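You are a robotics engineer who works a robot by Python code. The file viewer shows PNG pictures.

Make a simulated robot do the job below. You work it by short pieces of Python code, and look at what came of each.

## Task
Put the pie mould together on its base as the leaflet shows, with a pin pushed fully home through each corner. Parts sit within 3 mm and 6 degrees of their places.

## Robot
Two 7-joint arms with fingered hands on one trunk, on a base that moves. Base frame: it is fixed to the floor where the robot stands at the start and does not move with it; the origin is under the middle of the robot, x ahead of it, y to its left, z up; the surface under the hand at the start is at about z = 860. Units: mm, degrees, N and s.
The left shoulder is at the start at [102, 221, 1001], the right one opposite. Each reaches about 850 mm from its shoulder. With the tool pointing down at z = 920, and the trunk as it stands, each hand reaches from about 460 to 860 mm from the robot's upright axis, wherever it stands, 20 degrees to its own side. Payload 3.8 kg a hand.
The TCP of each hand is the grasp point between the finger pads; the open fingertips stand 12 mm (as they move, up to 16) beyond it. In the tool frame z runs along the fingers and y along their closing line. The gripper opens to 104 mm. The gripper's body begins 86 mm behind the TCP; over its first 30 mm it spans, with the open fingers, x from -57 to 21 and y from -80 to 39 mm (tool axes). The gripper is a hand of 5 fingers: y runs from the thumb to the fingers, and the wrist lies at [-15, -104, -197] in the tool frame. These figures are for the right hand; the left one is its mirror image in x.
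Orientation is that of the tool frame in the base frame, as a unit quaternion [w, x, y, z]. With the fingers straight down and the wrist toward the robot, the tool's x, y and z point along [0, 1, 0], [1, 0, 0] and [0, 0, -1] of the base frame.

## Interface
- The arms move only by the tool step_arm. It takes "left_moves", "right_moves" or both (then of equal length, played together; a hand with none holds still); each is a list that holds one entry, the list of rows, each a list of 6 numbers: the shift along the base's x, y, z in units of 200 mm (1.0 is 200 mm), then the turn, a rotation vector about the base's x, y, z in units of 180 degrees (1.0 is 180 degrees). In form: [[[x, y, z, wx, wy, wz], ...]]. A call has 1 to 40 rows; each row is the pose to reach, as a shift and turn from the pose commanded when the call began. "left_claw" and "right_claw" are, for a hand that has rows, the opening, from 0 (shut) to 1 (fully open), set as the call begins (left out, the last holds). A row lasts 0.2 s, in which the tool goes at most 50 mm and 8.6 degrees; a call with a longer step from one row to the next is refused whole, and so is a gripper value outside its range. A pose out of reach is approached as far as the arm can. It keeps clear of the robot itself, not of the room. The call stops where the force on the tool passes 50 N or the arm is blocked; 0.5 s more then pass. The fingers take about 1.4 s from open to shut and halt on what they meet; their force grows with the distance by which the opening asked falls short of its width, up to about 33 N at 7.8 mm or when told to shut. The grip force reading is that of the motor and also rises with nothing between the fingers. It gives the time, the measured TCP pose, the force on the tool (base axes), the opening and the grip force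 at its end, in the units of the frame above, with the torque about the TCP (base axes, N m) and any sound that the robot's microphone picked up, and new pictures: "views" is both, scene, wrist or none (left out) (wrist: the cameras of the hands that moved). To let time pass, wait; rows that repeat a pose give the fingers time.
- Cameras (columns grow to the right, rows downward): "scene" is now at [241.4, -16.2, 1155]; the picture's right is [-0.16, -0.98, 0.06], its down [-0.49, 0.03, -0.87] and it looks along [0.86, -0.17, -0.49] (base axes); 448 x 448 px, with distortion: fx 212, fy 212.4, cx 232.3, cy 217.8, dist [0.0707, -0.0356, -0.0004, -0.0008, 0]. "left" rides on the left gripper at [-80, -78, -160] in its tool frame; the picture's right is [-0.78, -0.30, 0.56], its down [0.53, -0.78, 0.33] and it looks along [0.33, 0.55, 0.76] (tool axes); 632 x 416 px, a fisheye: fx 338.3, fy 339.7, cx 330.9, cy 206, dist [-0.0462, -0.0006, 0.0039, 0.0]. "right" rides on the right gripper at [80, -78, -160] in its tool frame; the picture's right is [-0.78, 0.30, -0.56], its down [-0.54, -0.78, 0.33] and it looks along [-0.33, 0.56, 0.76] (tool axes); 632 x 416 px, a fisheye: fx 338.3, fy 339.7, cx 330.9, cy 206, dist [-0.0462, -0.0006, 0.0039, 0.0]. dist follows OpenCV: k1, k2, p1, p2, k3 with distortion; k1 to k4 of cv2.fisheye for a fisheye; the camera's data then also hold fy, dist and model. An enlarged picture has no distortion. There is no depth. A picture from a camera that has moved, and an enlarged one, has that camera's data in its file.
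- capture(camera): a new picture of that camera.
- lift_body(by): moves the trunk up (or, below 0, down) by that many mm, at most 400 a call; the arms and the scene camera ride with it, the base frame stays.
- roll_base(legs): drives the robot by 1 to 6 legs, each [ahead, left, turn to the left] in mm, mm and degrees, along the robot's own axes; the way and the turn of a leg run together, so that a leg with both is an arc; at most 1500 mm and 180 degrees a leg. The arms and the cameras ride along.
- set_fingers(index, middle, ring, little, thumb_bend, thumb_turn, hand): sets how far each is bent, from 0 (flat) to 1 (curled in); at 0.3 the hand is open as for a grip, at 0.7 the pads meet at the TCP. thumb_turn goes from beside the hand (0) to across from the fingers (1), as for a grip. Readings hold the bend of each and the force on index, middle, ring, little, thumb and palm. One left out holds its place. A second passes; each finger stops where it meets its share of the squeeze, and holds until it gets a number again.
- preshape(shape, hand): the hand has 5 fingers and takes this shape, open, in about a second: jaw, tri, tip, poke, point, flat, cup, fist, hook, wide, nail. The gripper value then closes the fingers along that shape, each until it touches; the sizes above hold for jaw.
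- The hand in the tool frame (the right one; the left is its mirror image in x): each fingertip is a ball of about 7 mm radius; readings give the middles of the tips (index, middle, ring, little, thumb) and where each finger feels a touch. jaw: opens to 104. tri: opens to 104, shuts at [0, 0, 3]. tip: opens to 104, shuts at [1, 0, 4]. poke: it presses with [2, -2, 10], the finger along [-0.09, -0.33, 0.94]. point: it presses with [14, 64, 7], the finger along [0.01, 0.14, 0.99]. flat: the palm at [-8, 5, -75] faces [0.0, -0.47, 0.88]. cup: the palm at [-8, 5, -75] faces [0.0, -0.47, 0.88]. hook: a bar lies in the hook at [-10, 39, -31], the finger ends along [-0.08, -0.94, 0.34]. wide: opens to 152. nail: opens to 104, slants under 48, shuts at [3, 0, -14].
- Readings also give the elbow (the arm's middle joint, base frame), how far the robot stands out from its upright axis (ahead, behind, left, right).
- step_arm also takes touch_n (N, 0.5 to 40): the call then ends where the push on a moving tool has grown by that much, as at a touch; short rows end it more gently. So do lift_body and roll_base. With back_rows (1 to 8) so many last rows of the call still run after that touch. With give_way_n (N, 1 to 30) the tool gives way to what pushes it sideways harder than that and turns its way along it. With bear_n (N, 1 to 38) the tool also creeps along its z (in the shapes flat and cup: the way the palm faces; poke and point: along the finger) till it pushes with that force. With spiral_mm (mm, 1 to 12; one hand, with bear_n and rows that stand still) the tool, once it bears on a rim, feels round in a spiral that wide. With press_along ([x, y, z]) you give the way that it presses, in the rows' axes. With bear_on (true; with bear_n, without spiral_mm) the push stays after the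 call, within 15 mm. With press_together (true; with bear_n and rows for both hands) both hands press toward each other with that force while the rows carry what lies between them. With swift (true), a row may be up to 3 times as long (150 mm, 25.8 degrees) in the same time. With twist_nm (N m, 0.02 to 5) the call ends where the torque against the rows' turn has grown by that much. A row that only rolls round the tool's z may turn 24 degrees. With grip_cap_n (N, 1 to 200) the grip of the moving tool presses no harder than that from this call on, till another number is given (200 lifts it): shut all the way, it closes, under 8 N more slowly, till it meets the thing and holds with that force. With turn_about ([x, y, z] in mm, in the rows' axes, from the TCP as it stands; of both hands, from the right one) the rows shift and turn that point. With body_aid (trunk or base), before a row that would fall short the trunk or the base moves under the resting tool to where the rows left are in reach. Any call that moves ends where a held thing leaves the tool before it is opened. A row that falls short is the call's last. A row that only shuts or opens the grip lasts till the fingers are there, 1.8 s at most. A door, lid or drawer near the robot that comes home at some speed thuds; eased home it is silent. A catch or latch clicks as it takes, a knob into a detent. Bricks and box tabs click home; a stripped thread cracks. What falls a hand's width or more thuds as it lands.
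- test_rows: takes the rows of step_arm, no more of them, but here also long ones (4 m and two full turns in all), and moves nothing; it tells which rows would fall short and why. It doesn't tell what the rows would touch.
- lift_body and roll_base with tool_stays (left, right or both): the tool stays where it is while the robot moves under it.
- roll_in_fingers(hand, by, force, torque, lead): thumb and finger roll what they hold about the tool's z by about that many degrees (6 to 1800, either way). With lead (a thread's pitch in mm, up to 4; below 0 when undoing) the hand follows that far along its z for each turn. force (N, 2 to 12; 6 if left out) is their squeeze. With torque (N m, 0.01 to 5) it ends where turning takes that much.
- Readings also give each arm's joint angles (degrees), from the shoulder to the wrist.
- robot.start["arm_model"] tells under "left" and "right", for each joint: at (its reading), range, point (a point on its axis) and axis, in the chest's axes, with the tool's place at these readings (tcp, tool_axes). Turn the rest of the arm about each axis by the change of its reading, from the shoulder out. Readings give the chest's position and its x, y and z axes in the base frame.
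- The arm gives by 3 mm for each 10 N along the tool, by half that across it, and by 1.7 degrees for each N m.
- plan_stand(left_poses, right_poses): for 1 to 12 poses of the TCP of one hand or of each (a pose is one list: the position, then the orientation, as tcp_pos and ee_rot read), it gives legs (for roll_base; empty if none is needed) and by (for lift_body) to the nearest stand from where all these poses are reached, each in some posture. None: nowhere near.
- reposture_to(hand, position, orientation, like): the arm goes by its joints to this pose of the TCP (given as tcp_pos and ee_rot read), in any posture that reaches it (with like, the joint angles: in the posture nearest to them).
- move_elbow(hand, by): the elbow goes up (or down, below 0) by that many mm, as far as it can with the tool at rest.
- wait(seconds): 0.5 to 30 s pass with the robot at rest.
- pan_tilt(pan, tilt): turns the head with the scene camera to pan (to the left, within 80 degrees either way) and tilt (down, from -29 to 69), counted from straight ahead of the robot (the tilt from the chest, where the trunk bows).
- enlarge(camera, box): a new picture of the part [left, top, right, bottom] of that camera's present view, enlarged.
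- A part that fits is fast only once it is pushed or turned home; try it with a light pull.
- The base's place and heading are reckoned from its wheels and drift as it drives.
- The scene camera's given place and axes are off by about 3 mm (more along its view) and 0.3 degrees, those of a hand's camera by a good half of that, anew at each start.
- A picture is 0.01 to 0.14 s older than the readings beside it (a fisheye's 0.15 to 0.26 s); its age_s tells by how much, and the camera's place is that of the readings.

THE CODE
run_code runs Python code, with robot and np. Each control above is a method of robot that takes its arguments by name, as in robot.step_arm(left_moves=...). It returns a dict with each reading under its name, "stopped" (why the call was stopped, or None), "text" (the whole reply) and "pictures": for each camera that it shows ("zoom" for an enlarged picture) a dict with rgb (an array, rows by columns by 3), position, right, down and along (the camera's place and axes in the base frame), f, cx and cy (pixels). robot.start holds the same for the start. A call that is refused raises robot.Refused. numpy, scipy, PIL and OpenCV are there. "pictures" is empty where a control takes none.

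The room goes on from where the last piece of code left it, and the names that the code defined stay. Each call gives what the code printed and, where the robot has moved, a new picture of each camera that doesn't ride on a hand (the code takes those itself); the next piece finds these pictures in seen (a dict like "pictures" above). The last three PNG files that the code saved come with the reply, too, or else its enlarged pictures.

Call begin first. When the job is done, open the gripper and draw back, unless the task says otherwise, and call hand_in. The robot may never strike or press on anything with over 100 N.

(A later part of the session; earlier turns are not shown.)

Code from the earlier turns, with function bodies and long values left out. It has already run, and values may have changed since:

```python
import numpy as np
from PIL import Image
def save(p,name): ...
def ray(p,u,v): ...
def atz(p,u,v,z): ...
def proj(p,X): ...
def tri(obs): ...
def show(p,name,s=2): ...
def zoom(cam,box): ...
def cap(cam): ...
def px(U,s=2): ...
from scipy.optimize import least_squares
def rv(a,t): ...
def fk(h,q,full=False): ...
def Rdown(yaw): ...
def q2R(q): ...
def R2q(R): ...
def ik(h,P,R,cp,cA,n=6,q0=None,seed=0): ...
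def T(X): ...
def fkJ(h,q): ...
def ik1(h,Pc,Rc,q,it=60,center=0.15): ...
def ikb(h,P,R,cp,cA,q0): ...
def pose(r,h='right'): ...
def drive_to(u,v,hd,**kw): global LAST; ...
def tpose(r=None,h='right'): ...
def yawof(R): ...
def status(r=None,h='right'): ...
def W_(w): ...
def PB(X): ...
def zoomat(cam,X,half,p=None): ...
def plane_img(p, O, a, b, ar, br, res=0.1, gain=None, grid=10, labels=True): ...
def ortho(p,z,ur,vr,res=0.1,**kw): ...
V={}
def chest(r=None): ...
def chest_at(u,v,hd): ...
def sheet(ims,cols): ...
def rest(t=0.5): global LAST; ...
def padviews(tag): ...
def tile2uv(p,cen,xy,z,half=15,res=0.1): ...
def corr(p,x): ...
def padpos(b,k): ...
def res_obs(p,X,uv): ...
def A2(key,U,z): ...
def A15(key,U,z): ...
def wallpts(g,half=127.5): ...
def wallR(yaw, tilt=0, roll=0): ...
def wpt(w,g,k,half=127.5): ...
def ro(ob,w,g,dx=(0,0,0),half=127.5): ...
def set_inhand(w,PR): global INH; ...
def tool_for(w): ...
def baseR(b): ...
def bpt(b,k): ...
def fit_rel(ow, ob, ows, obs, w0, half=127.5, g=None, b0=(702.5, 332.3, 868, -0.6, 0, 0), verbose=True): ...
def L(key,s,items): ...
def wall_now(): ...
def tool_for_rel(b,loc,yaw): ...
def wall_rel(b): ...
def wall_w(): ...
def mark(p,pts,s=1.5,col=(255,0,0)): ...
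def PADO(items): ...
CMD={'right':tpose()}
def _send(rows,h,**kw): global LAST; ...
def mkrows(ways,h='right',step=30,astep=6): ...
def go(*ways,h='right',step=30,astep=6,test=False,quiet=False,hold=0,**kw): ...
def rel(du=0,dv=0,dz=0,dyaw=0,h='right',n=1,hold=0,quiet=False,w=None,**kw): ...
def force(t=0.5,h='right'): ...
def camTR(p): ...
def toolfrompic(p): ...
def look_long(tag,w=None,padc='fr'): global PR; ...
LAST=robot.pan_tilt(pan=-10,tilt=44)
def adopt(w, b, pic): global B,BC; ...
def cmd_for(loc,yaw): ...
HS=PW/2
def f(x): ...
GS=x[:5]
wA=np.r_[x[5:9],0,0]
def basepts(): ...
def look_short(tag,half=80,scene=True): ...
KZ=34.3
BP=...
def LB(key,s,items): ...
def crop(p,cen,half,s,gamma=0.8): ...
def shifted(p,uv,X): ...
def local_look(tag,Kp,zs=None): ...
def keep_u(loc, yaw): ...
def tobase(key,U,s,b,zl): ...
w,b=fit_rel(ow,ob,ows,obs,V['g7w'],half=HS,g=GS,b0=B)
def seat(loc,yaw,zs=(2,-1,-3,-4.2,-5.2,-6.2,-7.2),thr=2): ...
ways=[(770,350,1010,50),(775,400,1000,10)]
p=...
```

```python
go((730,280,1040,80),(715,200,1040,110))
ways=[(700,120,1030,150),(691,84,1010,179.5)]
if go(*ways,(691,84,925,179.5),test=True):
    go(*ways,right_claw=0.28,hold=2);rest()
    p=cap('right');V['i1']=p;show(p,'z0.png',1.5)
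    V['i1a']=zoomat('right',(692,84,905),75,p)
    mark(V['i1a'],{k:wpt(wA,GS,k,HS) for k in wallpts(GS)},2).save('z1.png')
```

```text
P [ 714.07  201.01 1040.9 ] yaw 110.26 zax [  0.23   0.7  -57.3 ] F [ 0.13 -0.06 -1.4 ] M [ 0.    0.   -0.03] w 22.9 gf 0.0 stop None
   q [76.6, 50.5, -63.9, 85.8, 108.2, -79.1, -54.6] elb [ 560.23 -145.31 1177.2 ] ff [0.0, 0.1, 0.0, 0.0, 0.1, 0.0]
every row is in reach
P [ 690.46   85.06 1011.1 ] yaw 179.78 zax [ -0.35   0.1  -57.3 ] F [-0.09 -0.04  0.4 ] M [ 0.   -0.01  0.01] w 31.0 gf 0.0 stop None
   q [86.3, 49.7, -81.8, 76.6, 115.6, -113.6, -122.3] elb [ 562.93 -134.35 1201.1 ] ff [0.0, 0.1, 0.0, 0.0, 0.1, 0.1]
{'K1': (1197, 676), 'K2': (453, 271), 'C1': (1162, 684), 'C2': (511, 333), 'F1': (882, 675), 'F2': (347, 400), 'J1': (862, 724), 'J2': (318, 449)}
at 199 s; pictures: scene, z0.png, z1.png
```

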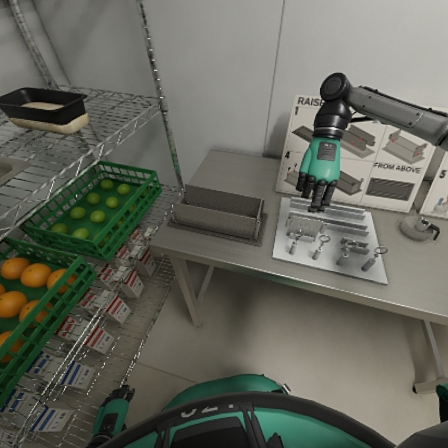

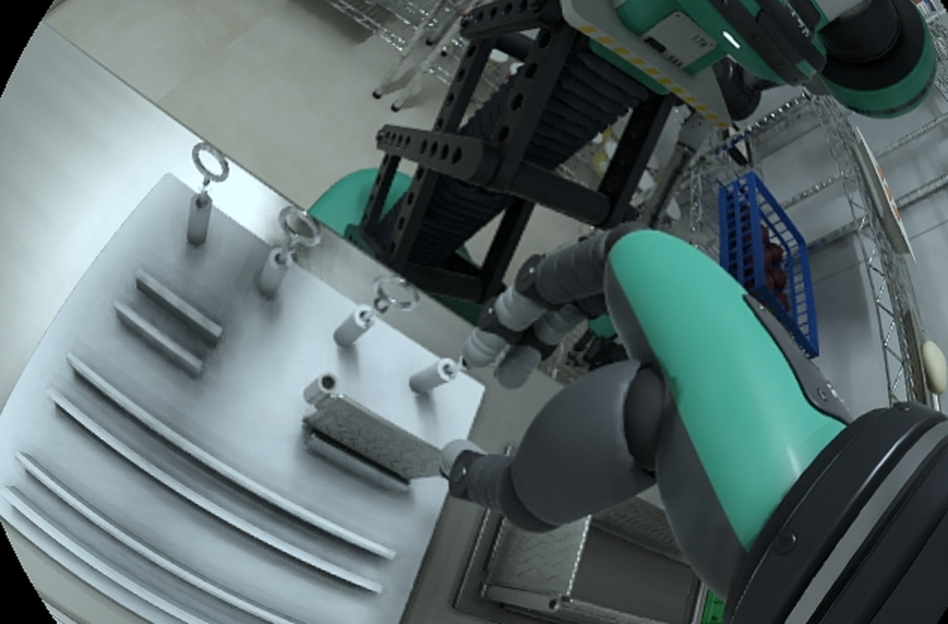

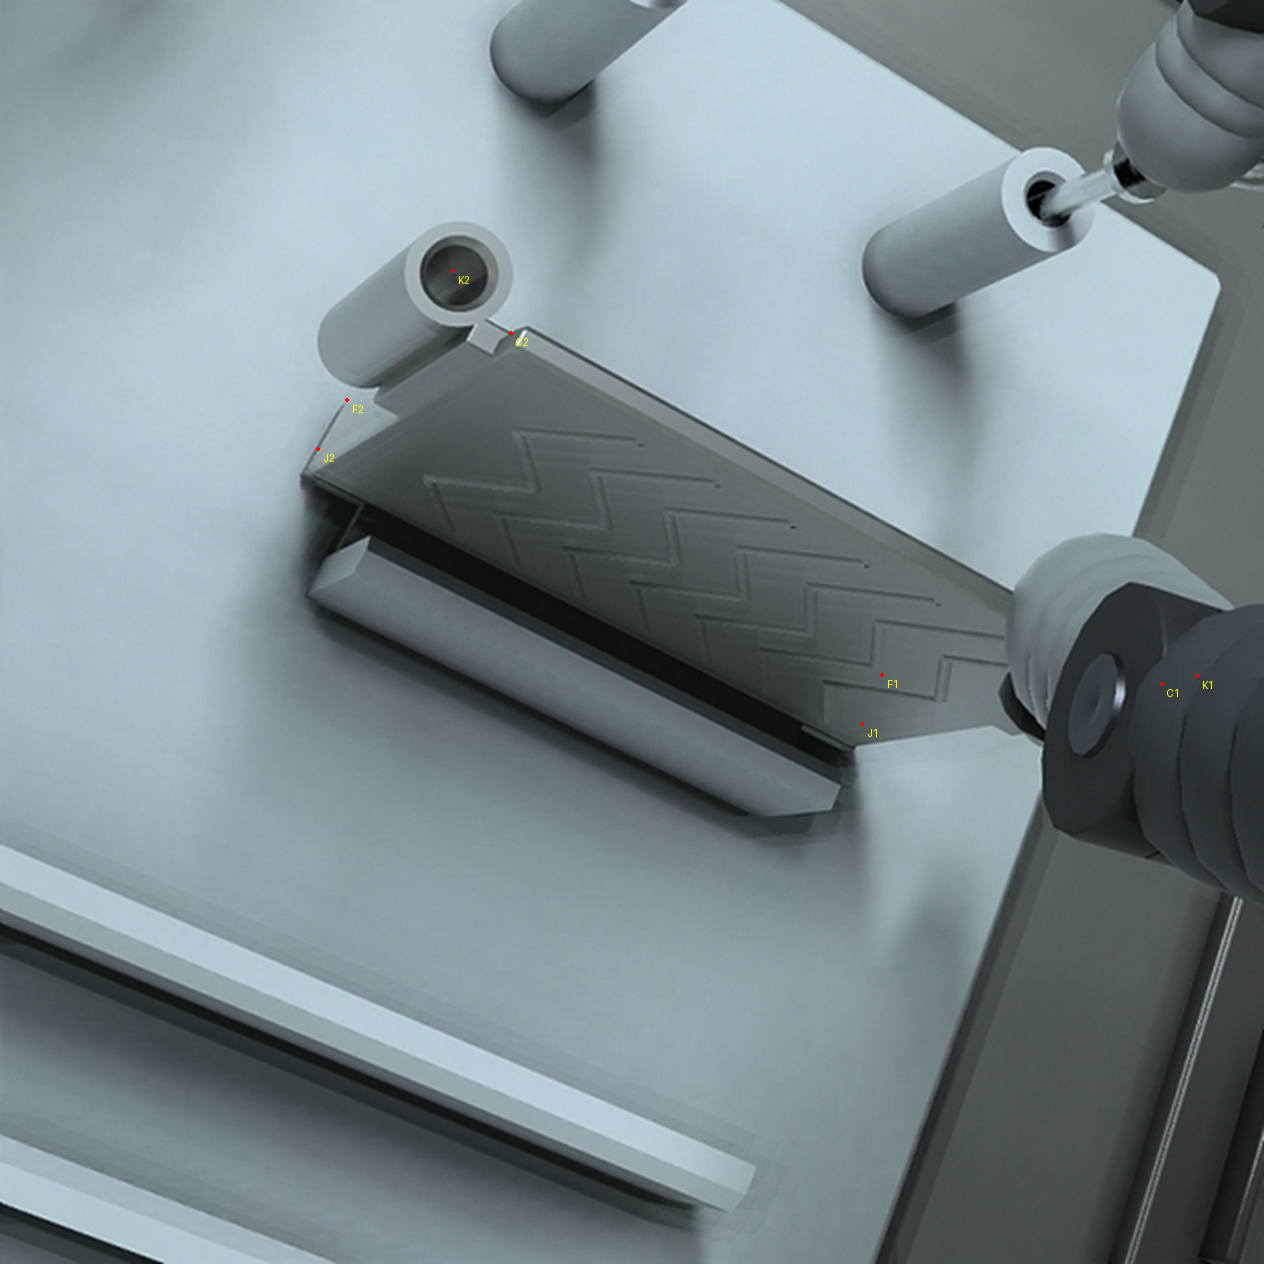

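```python
def wallpts(g,half=127.5):
    H,hk,ko,fw,eo=g;e=half-eo
    return dict(K1=(half,-ko,hk),K2=(-half,-ko,hk),C1=(e,0,H),C2=(-e,0,H),F1=(e,-fw,1.5),F2=(-e,-fw,1.5),J1=(e,-1.4,1.5),J2=(-e,-1.4,1.5),I1=(e,1.4,1.5),I2=(-e,1.4,1.5),N1=(e-7.5,fw,1.5),N2=(-e+7.5,fw,1.5))
oi=[('i1a',2,k,U) for k,U in dict(K2=(459,274),C2=(520,334),F2=(346,399),I2=(314,473),I1=(856,746)).items()]
s=least_squares(lambda x:np.r_[ro(oi,np.r_[x,0,0],GS,half=HS),(x[2]-866.5)/1.5*0.2],wA[:4]);print(s.x,s.fun)
Pt,Rtl=toolfrompic(V['i1']);print(Pt,yawof(Rtl),CMD['right'][0])
du=s.x[0]-1.1-Pt[0];dv=s.x[1]+0.3-Pt[1];print(du,dv)
wA=np.r_[s.x,0,0]
rel(du=du,dv=dv,dz=-45,n=3,quiet=True)
rel(dz=-39,n=4,touch_n=6);rest()
p=cap('right');V['i2']=p;V['i2a']=zoomat('right',(692,72,905),90,p)
mark(V['i2a'],{k:wpt(wA,GS,k,HS) for k in wallpts(GS)}).save('z0.png');print(toolfrompic(p)[0])
```

```text
[694.64  84.31 866.95  -0.46] [-0.04 -0.11 -0.36  0.07  0.73  0.29 -0.45 -0.2   0.11 -0.05  0.06]
[ 689.3    83.93 1012.01] 179.6054946751667 [ 691.   84. 1010.]
4.242511664371364 0.6811893842156422
P [693.19  86.31 927.3 ] yaw 179.53 zax [ -0.35   0.1  -57.3 ] F [ 0.33 -0.3   0.6 ] M [-0.   -0.02  0.  ] w 31.1 gf 0.0 stop None
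   q [81.2, 47.0, -87.4, 71.8, 112.4, -105.3, -129.0] elb [ 564.38 -126.31 1179.2 ] ff [0.1, 0.0, 0.1, 0.0, 0.1, 0.0]
{'K2': (403, 195), 'C2': (463, 247), 'F1': (685, 603), 'F2': (255, 359), 'J1': (672, 642), 'J2': (233, 400), 'I1': (666, 659), 'I2': (224, 417), 'N1': (614, 680), 'N2': (248, 484)}
[692.32  87.1  927.9 ]
at 202 s; pictures: scene, z0.png
```

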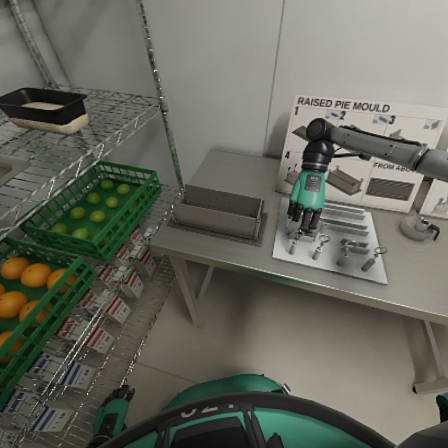

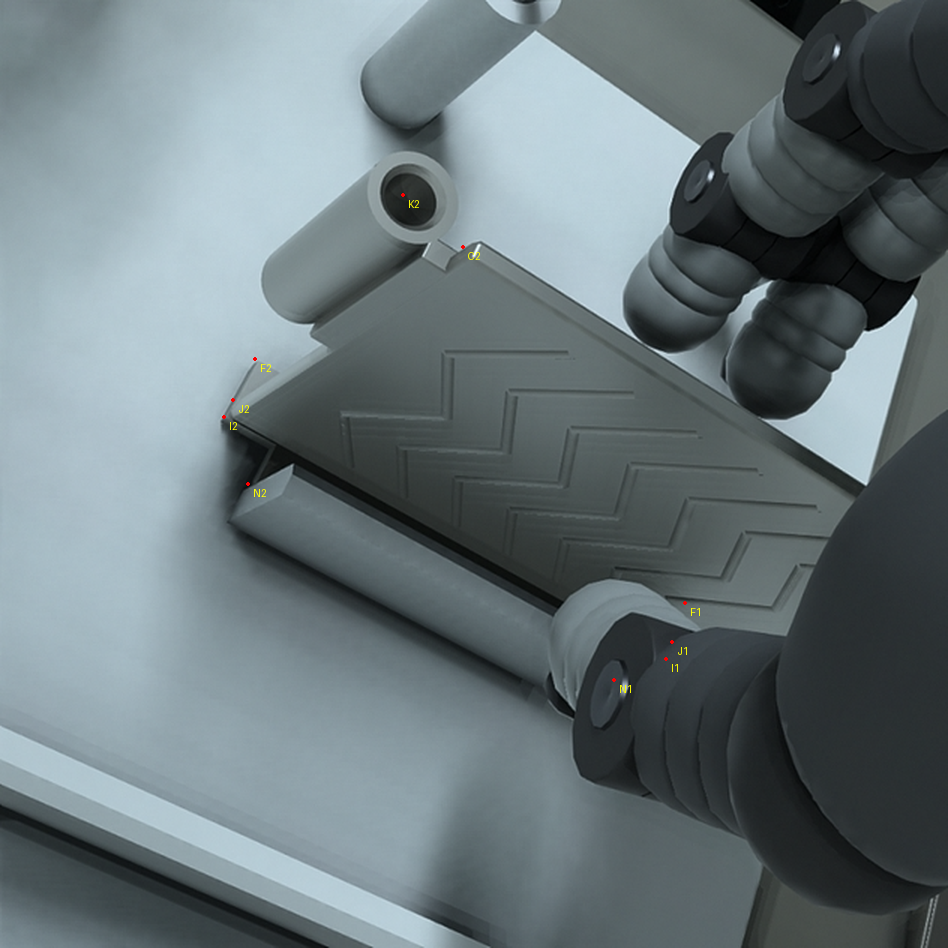

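```python
rel(du=1.2,dv=-1.7,hold=1,quiet=True)
rel(right_claw=0.0,hold=6,grip_cap_n=30);print(LAST['right_fingertips'])
rel(dz=12,n=3,quiet=True);rel(dz=25,n=3);force();print(LAST['right_fingertips'])
p=cap('right');V['i3']=p;P,R=toolfrompic(p);V['i3a']=zoomat('right',P+R@[8,0,30],95,p);show(V['i3a'],'z0.png',2)
V['i3s']=zoomat('scene',P+[0,0,-25],40);show(V['i3s'],'z1.png',2)
```

```text
P [694.6   84.27 928.9 ] yaw 179.62 zax [ -0.44   0.17 -57.3 ] F [-0.22  0.02  0.2 ] M [-0.04  0.04 -0.03] w 0.0 gf 29.6 stop None
   q [81.1, 47.2, -87.4, 71.7, 112.4, -105.4, -129.3] elb [ 566.1  -125.77 1178.  ] ff [14.7, 12.8, 0.1, 0.0, 26.5, 0.0]
[[8.3, 4.1, 4.0], [-7.8, 3.9, 3.2], [-25.1, -5.1, -65.0], [-37.5, -6.3, -69.8], [-0.2, -8.4, 1.2]]
P [695.47  84.81 966.7 ] yaw 179.62 zax [ -0.35   0.1  -57.3 ] F [ 0.16 -0.15 -1.1 ] M [ 0.   -0.03 -0.01] w 0.0 gf 29.8 stop None
   q [84.2, 48.3, -86.4, 73.6, 114.1, -108.6, -126.9] elb [ 566.08 -130.8  1196.8 ] ff [14.1, 12.8, 0.0, 0.0, 26.9, 0.0]
   mean F [ 0.18 -0.35 -0.66] M [ 0.02  0.01 -0.03] z 966.3 []
[[8.6, 2.9, 3.9], [-7.8, 3.9, 3.2], [-24.9, -4.1, -65.7], [-37.3, -4.7, -70.8], [-0.2, -8.4, 1.2]]
at 208 s; pictures: scene, z0.png, z1.png
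```

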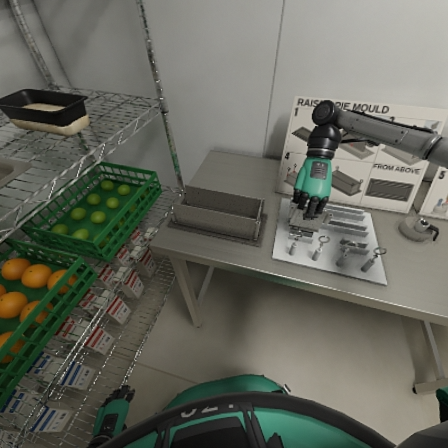

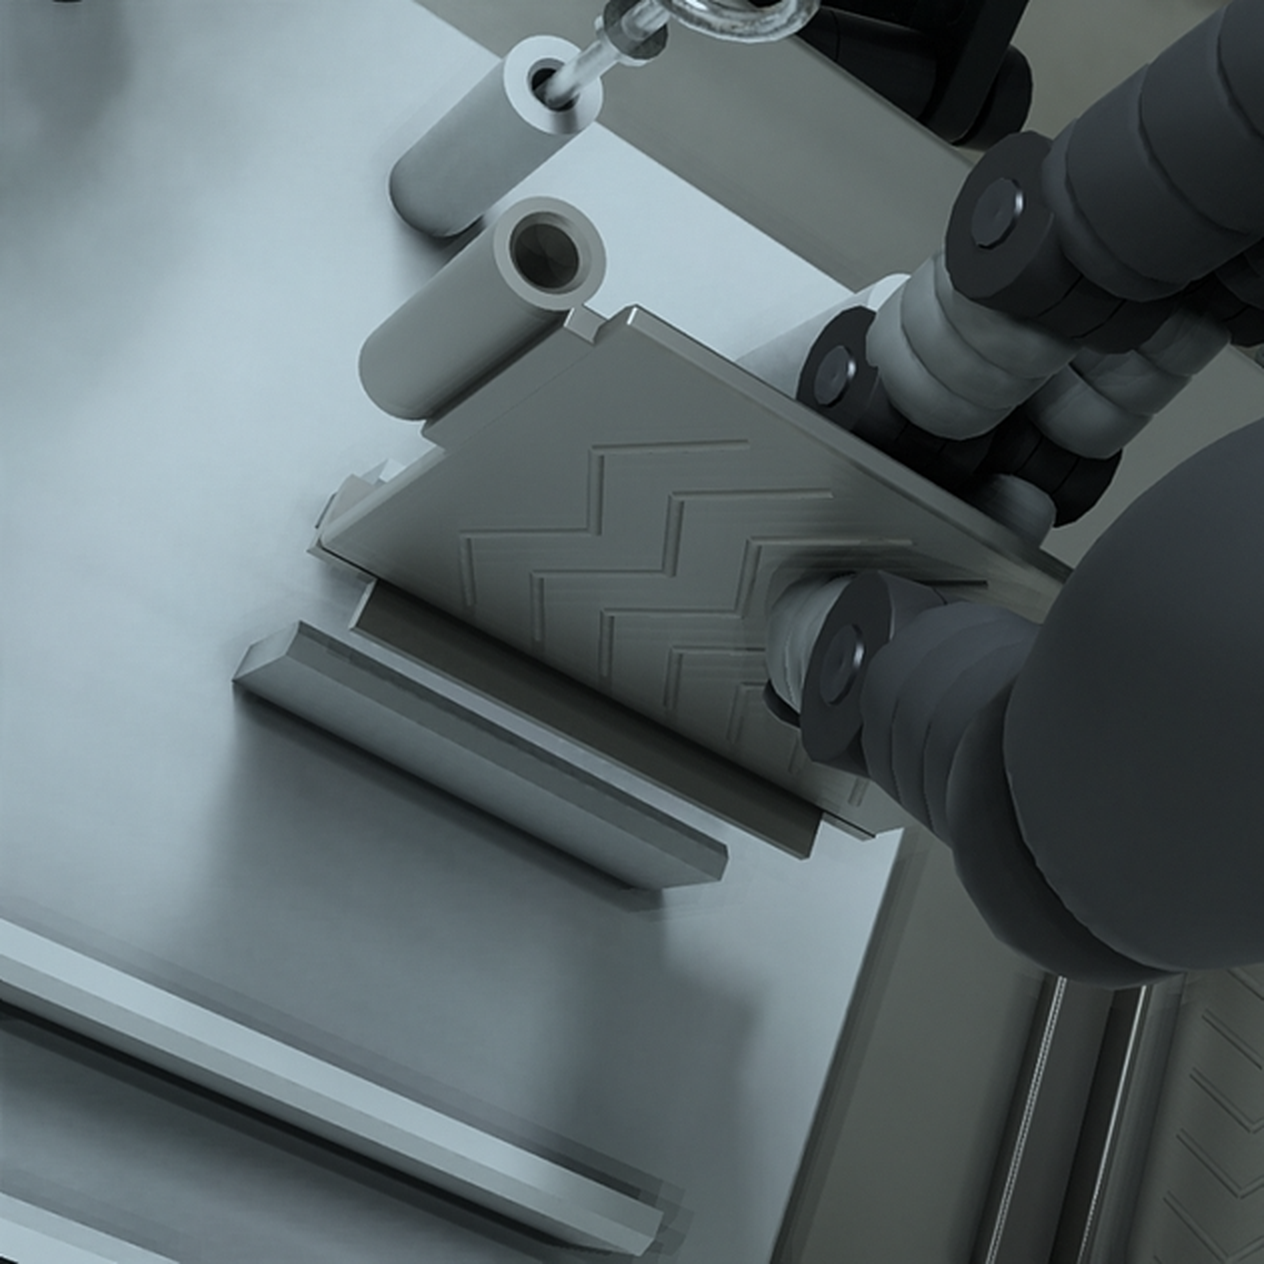

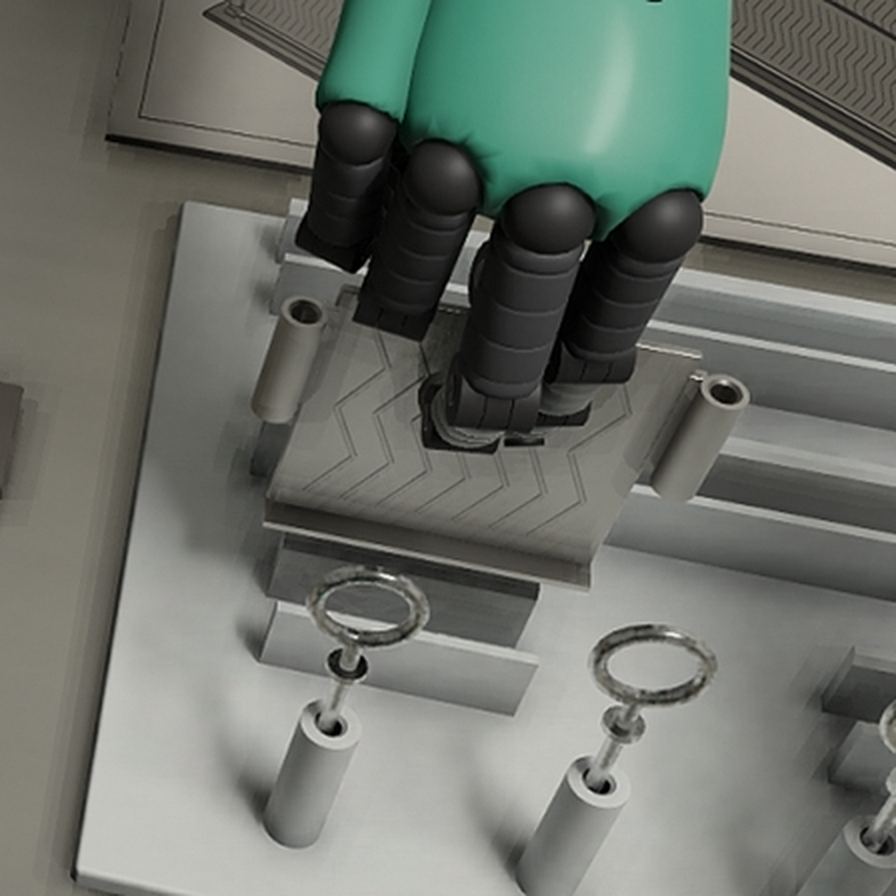

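```python
oi=L('i3a',2,dict(K2=(549,253),C2=(629,313),F2=(350,475),I2=(320,543),I1=(876,834),N2=(358,623),N1=(809,856)))
os_=L('i3s',2,dict(K1=(303,311),K2=(725,392),C1=(343,287),C2=(702,356),F1=(265,520),F2=(589,584)))
def f(x):
    return np.concatenate([res_obs(p_,wpt(x[:6],GS,n,HS),uv) for p_,n,uv in oi]+[0.7*res_obs(p_,wpt(x[:6],GS,n,HS)+x[6:9],uv) for p_,n,uv in os_]+[x[6:9]/5*0.2])
s=least_squares(f,np.r_[699,85,906,-0.5,-3,0,0,0,0]);print(s.x,s.fun)
set_inhand(s.x[:6],toolfrompic(V['i3']));print(INH)
B=np.array([702.6,333.2,867.6,-0.6,0,0])
P,R=CMD['right']
ways=[(P+[3,0,70],R),(705,200,1045,135),(703,380,1045,95),tool_for((703.9,456.5,975,-90.6,0,0))]
go(*ways,tool_for((703.9,456.5,862,-90.6,0,0)),step=30,test=True)
```

```text
[698.35  84.99 904.66   0.07  -2.61   0.88   2.89  -4.19  -0.36] [-0.03 -0.18 -0.4  -0.25  0.95 -0.28  0.15  0.11 -0.32 -0.28 -0.56  0.44  0.19  0.41  0.18  0.26  0.01 -0.22 -0.25  0.14 -0.12 -0.34 -0.03  0.04  0.21  0.14
  0.12 -0.17 -0.01]
(array([-1.79, -5.16, 62.32]), array([[-1.  , -0.01,  0.01],
       [ 0.01, -1.  ,  0.05],
       [-0.01, -0.05, -1.  ]]))
every row is in reach
at 208 s; pictures: scene
```

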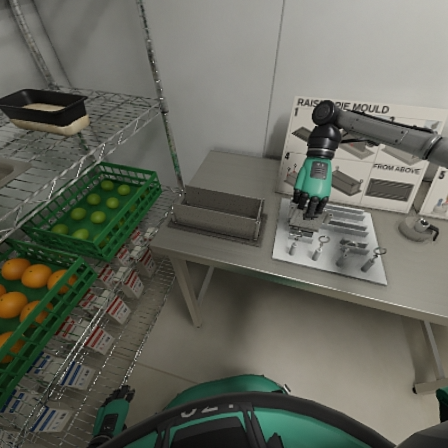

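```python
go(*ways,tool_for((703.9,457.5,950,-90.6,0,0)),step=28);rest()
BP.update(kfl=(-47.3,127.9,KZ),kbl=(47.3,127.9,KZ),cfl=(-42.7,120.7,74),cbl=(42.9,120.7,74))
def basepts():
    return {k:bpt(B,v) for k,v in BP.items() if k[0] in 'kc'}
def look_short(tag,half=80,scene=True):
    p=cap('right');V[tag]=p;PR=toolfrompic(p);Pw=PR[0]+PR[1]@INH[0];Rw=PR[1]@INH[1]
    w=np.r_[Pw,least_squares(lambda a:(wallR(*a)-Rw).ravel(),[yawof(Rw),0,0]).x];V[tag+'w']=w
    V[tag+'a']=zoomat('right',Pw+PR[1]@[8,-3,-25],half,p)
    pts={k:wpt(w,GS,k,HS) for k in wallpts(GS) if k[0]!='J'};pts.update(basepts())
    mark(V[tag+'a'],pts,2).save('z0.png')
    if scene:
        V[tag+'s']=zoomat('scene',Pw+[0,0,15],37);V[tag+'sc']=crop(V[tag+'s'],(224,224),170,3,1.0);mark(V[tag+'sc'],pts,1).save('z1.png')
    return p
p=look_short('j1',95);show(p,'z2.png',1.5)
```

```text
P [ 701.61  459.52 1013.  ] yaw 88.78 zax [ -0.62   2.92 -57.22] F [-0.38 -0.68 -0.8 ] M [0.02 0.02 0.  ] w 0.0 gf 30.4 stop None
   q [92.9, 12.8, -93.2, 57.6, 108.6, -50.1, -26.7] elb [ 568.47   49.72 1222.4 ] ff [13.7, 12.5, 0.1, 0.0, 26.1, 0.0]
{'K2': (607, 160), 'C2': (681, 217), 'F1': (942, 654), 'F2': (422, 374), 'I1': (922, 722), 'I2': (387, 443), 'N1': (861, 749), 'N2': (418, 523), 'kfl': (244, 489), 'kbl': (799, 766), 'cfl': (340, 485), 'cbl': (900, 770)}
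{'K1': (529, 23), 'K2': (244, 386), 'C1': (530, 20), 'C2': (288, 329), 'F1': (568, 413), 'F2': (353, 726), 'I1': (622, 422), 'I2': (411, 737), 'N1': (641, 457), 'N2': (473, 713), 'kfl': (436, 989), 'kbl': (669, 617), 'cfl': (441, 801), 'cbl': (662, 464)}
at 214 s; pictures: scene, z0.png, z1.png, z2.png
```

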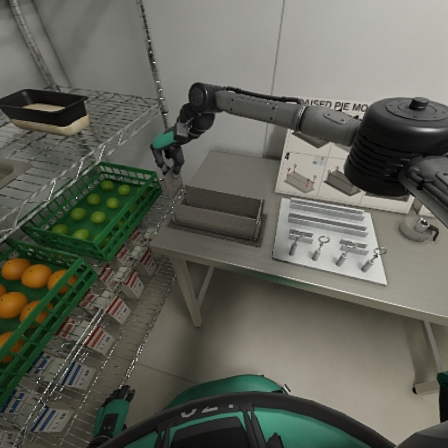

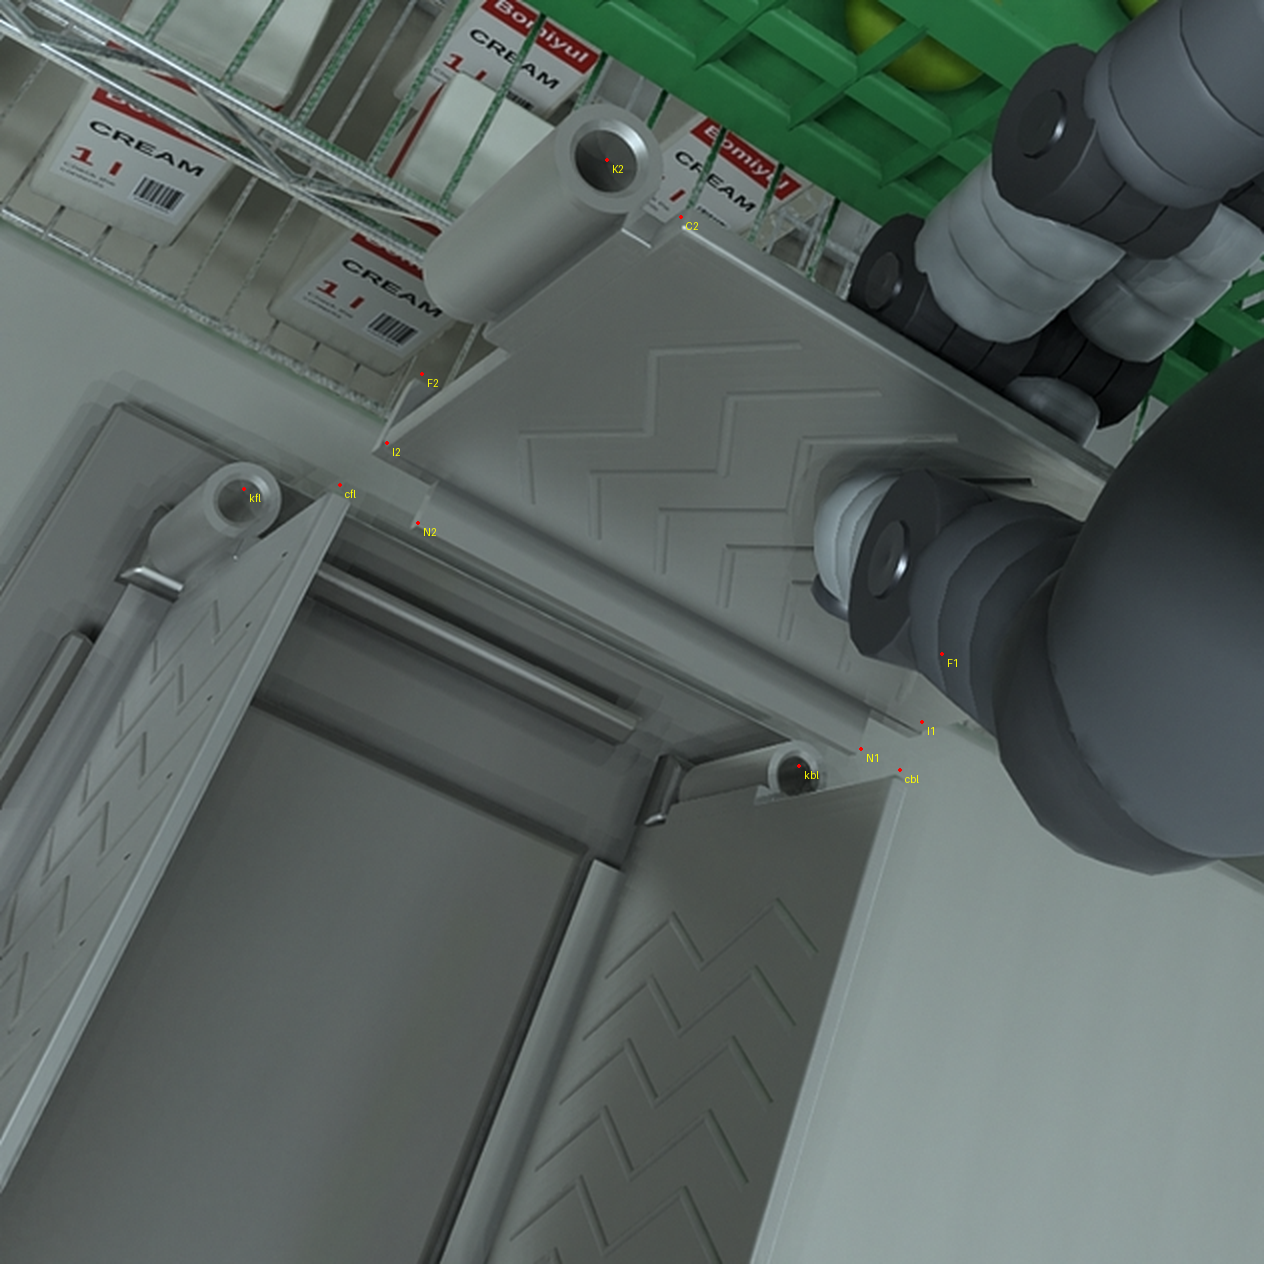

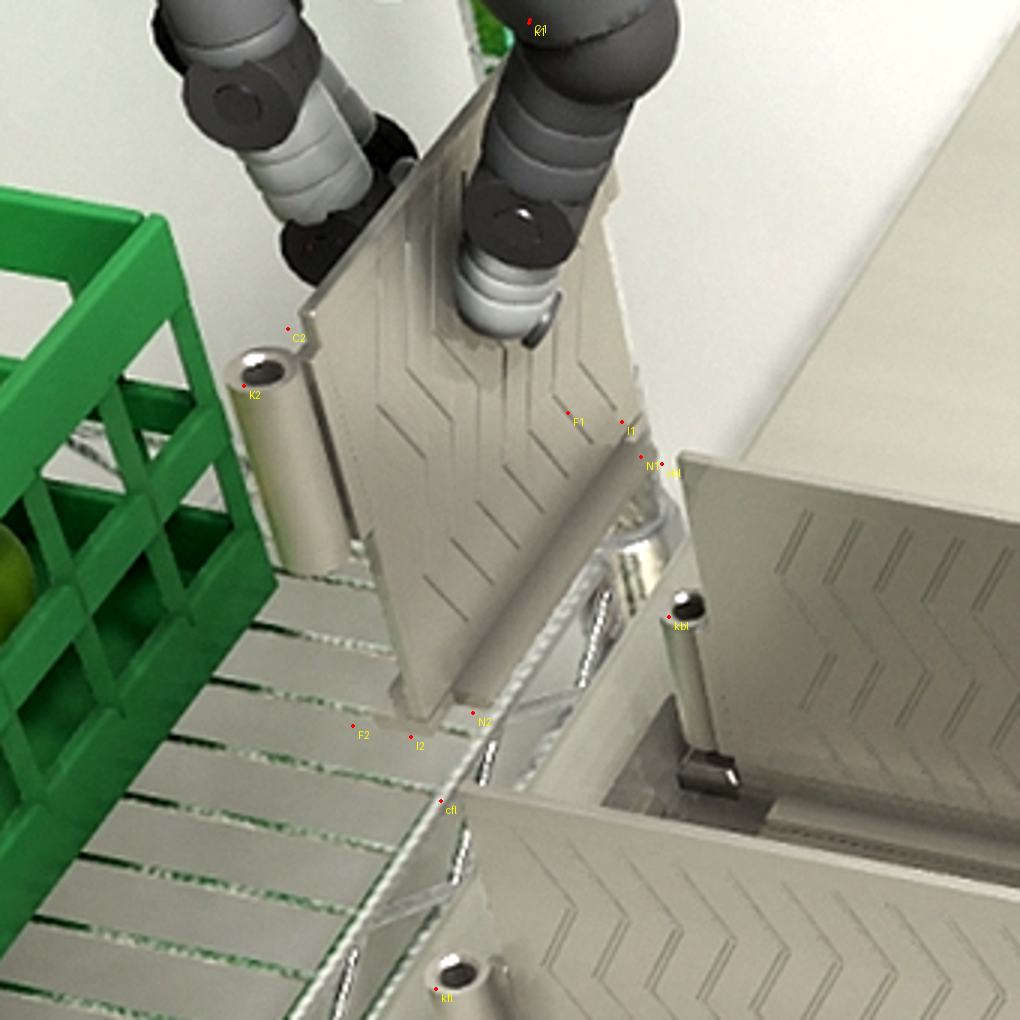

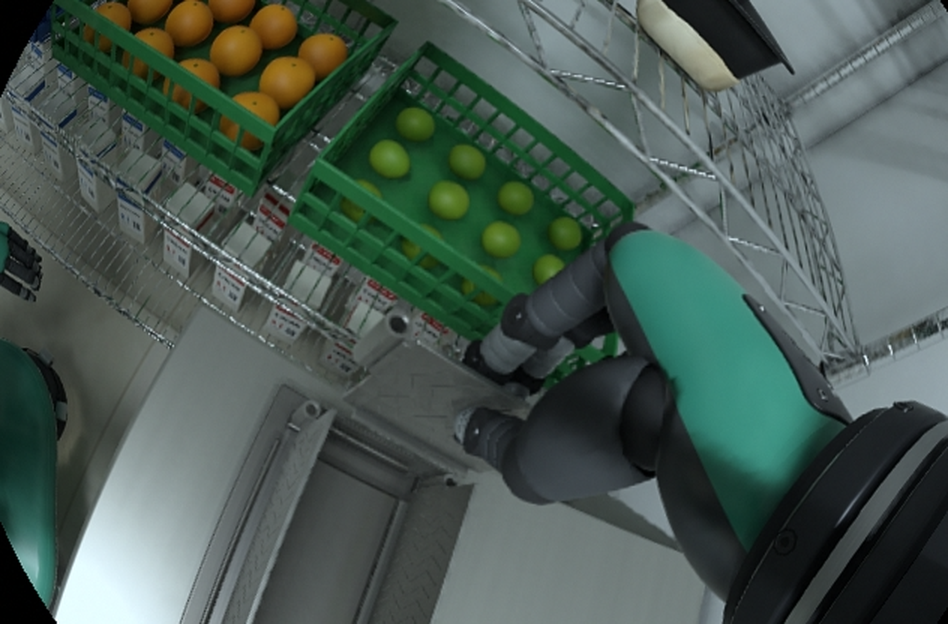

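```python
ow=L('j1a',2,dict(K2=(608,157),C2=(686,222),I2=(385,448),I1=(923,733),N2=(421,523),N1=(858,754)))
ob=LB('j1a',2,dict(kfl=(242,498),kbl=(796,773),cfl=(342,494),cbl=(902,777)))
ows=L('j1sc',1,dict(K2=(262,370),C2=(307,314),I2=(425,716),I1=(641,414),N2=(491,698)));obs=LB('j1sc',1,dict(kfl=(456,971),kbl=(687,604),cfl=(461,787),cbl=(681,452)))
w2,b2=fit_rel(ow,ob,[],[],V['j1w'],half=HS,g=GS,b0=B)
w,b=fit_rel(ow,ob,ows,obs,V['j1w'],half=HS,g=GS,b0=B)
```

```text
wall [701.44 457.08 953.24 -91.23   0.02   0.11] base [703.16 331.92 868.15  -0.37  -0.32   0.45] scene [0. 0. 0. 0. 0. 0.]
res [ 0.23  0.34 -0.22 -0.31  0.31 -0.37 -0.2  -0.33 -0.39  0.33  0.26  0.34  0.03 -0.04  0.27 -0.02 -0.09  0.04 -0.22  0.03]
wall in base frame [ -3.21 124.68  85.75] yaw -90.85 up [-0.56 -0.34 57.3 ]
wall [701.49 457.14 953.01 -91.2   -0.06   0.05] base [703.2  331.98 868.01  -0.44  -0.27   0.24] scene [ 1.22  0.57 -5.03 -0.11 -0.15 -0.32]
res [ 0.31  0.35 -0.15 -0.31  0.31 -0.34 -0.29 -0.35 -0.39  0.36  0.19  0.32  0.09 -0.05  0.4   0.01 -0.22 -0.01 -0.24  0.02  0.12 -0.03 -0.04  0.02  0.15  0.47
  0.06 -0.4  -0.33 -0.12  0.03  0.07  0.02  0.2   0.06 -0.29 -0.07  0.07]
wall in base frame [ -3.03 124.74  85.57] yaw -90.76 up [-0.29 -0.21 57.3 ]
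at 214 s; pictures: none, as the robot has not moved
```

```python
b[4:6]=0
adopt(w,b,V['j1'])
go(cmd_for((0,124.6,82),-90),step=3,astep=1,quiet=True)
go(cmd_for((0,124.6,42),-90),step=6,touch_n=3);force()
p=look_short('j2',95)
```

```text
P [703.72 461.28 970.9 ] yaw 89.72 zax [ -0.7    3.25 -57.2 ] F [-0.13 -0.8  -0.6 ] M [-0.    0.03  0.01] w 0.0 gf 30.1 stop None
   q [87.8, 11.5, -92.2, 54.3, 107.7, -48.0, -31.2] elb [ 566.88   53.93 1196.1 ] ff [13.6, 12.4, 0.0, 0.0, 26.2, 0.0]
   mean F [ 0.11 -0.26 -0.84] M [-0.01 -0.    0.01] z 971.0 []
{'K2': (612, 154), 'C2': (685, 211), 'F1': (941, 654), 'F2': (424, 369), 'I1': (921, 722), 'I2': (388, 438), 'N1': (859, 748), 'N2': (418, 518), 'kfl': (320, 408), 'kbl': (935, 738), 'cfl': (443, 390), 'cbl': (1071, 737)}
{'K1': (544, 59), 'K2': (285, 423), 'C1': (546, 60), 'C2': (325, 369), 'F1': (577, 415), 'F2': (379, 726), 'I1': (628, 425), 'I2': (434, 737), 'N1': (647, 459), 'N2': (492, 713), 'kfl': (410, 806), 'kbl': (640, 435), 'cfl': (415, 619), 'cbl': (633, 281)}
at 217 s; pictures: scene, z0.png, z1.png
```

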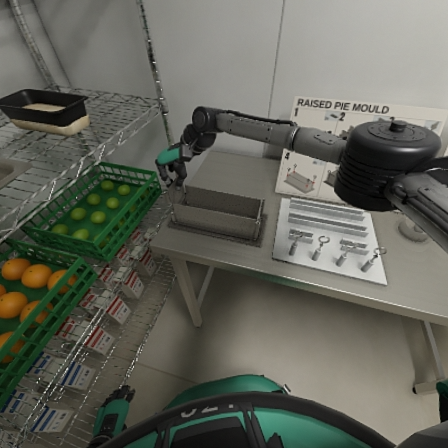

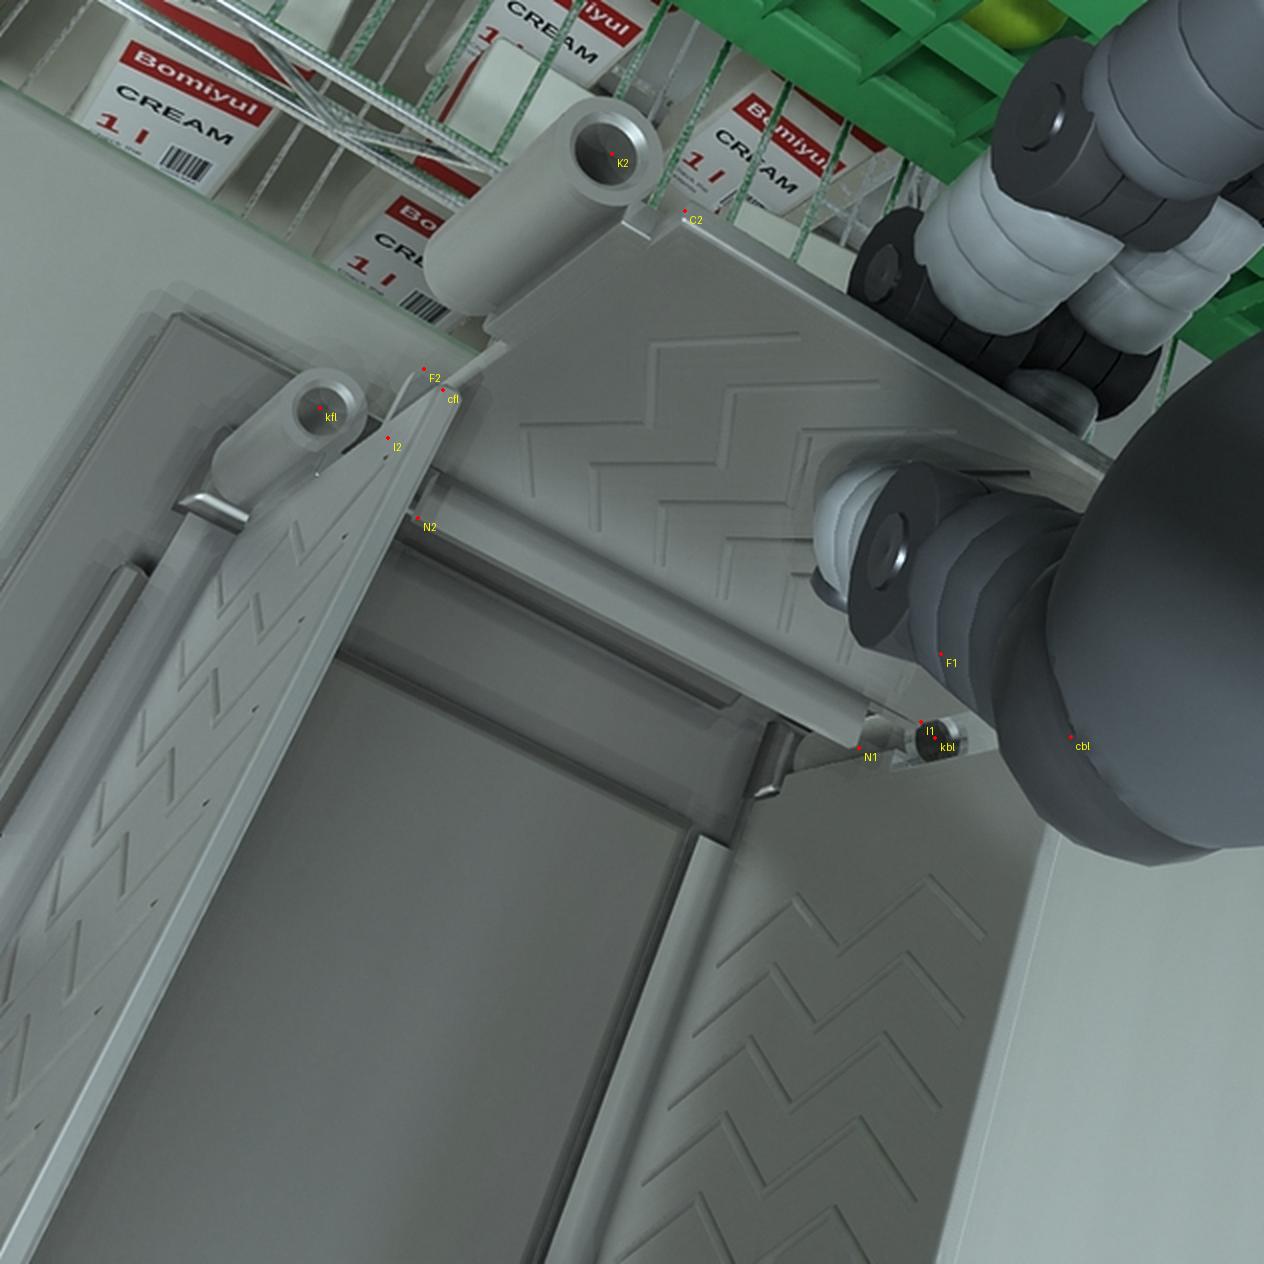

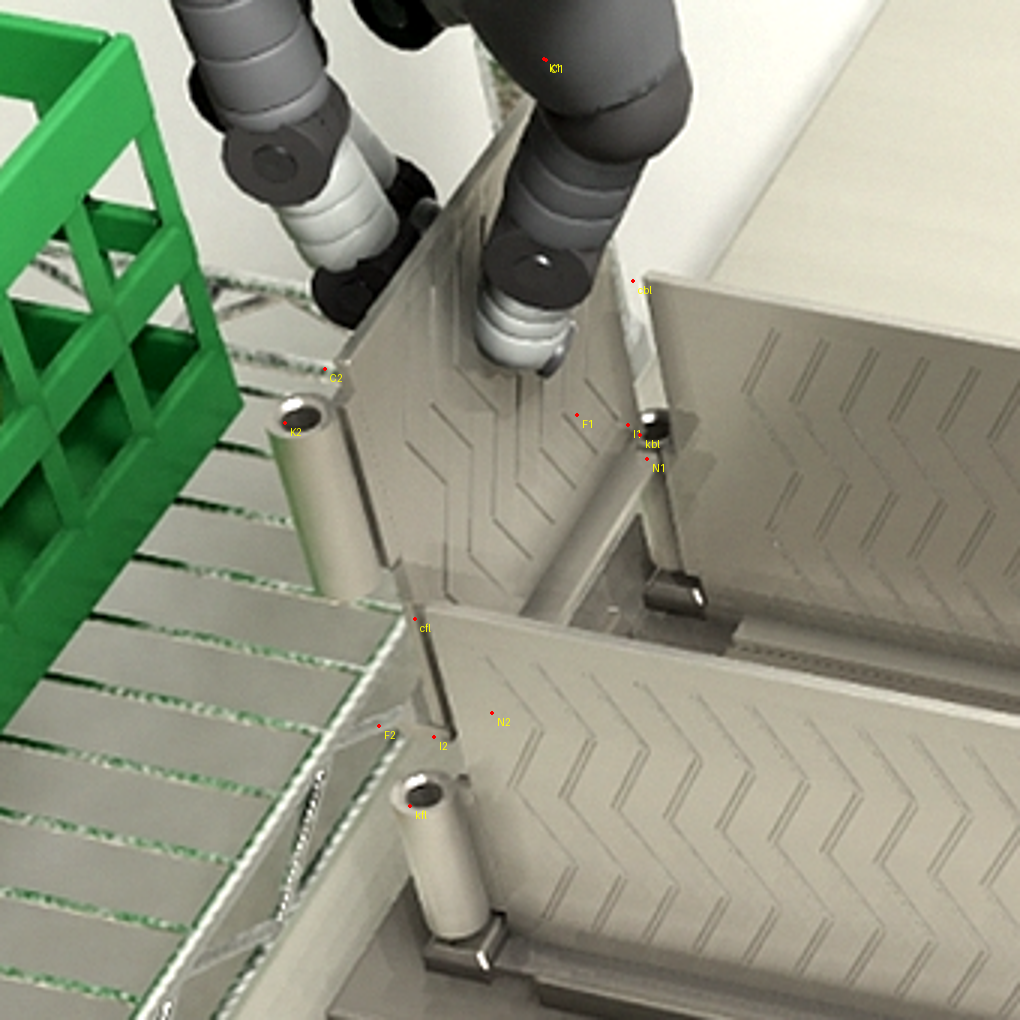

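```python
ow=L('j2a',2,dict(K2=(610,151),C2=(688,214),F2=(420,370),I1=(920,724),N2=(415,515),N1=(858,746)))
ob=LB('j2a',2,dict(kfl=(324,409),kbl=(936,738),cfl=(451,390)))
ows=L('j2sc',1,dict(K2=(302,415),C2=(343,361),I2=(447,726)));obs=LB('j2sc',1,dict(kfl=(423,792),kbl=(654,423),cfl=(428,606),cbl=(648,274)))
w,b=fit_rel(ow,ob,ows,obs,V['j2w'],half=HS,g=GS,b0=B)
d=baseR(b).T@(w[:3]-b[:3]);assert abs(d[0])<2.5
adopt(w,b,V['j2'])
go(cmd_for((0,124.2,40),-90),step=1.5,astep=1,quiet=True);force()
for dz in [-2,-2,-2,-3,-5,-6]:
    rel(dz=dz,n=max(1,int(abs(dz)/2)),quiet=True);F=force()
    if F[2]>0.8 or np.hypot(F[0],F[1])>1.5: print('contact');break
p=look_short('j3',95)
```

```text
wall [703.22 458.09 911.19 -90.16   0.16  -0.31] base [703.42 332.04 868.31  -0.48  -0.13   0.25] scene [ 1.09 -3.68 -4.66 -0.4  -0.16 -0.34]
res [ 0.13  0.21 -0.27 -0.23  0.14 -0.28 -0.12 -0.29  0.07  0.33 -0.05  0.26  0.09 -0.1   0.12  0.07 -0.13  0.03 -0.01 -0.14 -0.03  0.02  0.05 -0.01 -0.01  0.04
 -0.02  0.2   0.08  0.05 -0.05 -0.18]
wall in base frame [ -1.44 125.95  43.18] yaw -89.68 up [ 0.06 -0.29 57.3 ]
   mean F [-0.34  0.16 -0.42] M [-0.    0.03  0.03] z 967.2 []
   mean F [-0.2  -0.04 -0.65] M [ 0.04 -0.02  0.  ] z 964.2 []
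   mean F [-0.02 -0.09 -0.83] M [-0.03 -0.01  0.  ] z 963.3 []
   mean F [ 0.23  0.05 -0.73] M [0.02 0.01 0.  ] z 961.8 []
   mean F [-0.05 -0.13 -0.98] M [0.04 0.03 0.05] z 958.3 []
   mean F [ 0.25  0.42 -0.92] M [-0.02  0.05 -0.02] z 953.6 []
   mean F [ 0.37  0.13 -0.72] M [-0.01 -0.    0.  ] z 948.2 []
{'K2': (612, 153), 'C2': (685, 212), 'F1': (939, 654), 'F2': (421, 368), 'I1': (919, 722), 'I2': (385, 437), 'N1': (858, 748), 'N2': (416, 518), 'kfl': (375, 328), 'kbl': (1028, 685), 'cfl': (523, 293), 'cbl': (1193, 676)}
{'K1': (538, 67), 'K2': (288, 426), 'C1': (541, 69), 'C2': (328, 375), 'F1': (565, 405), 'F2': (373, 711), 'I1': (615, 415), 'I2': (426, 723), 'N1': (633, 449), 'N2': (482, 699), 'kfl': (357, 698), 'kbl': (587, 329), 'cfl': (362, 510), 'cbl': (580, 175)}
at 225 s; pictures: scene, z0.png, z1.png
```

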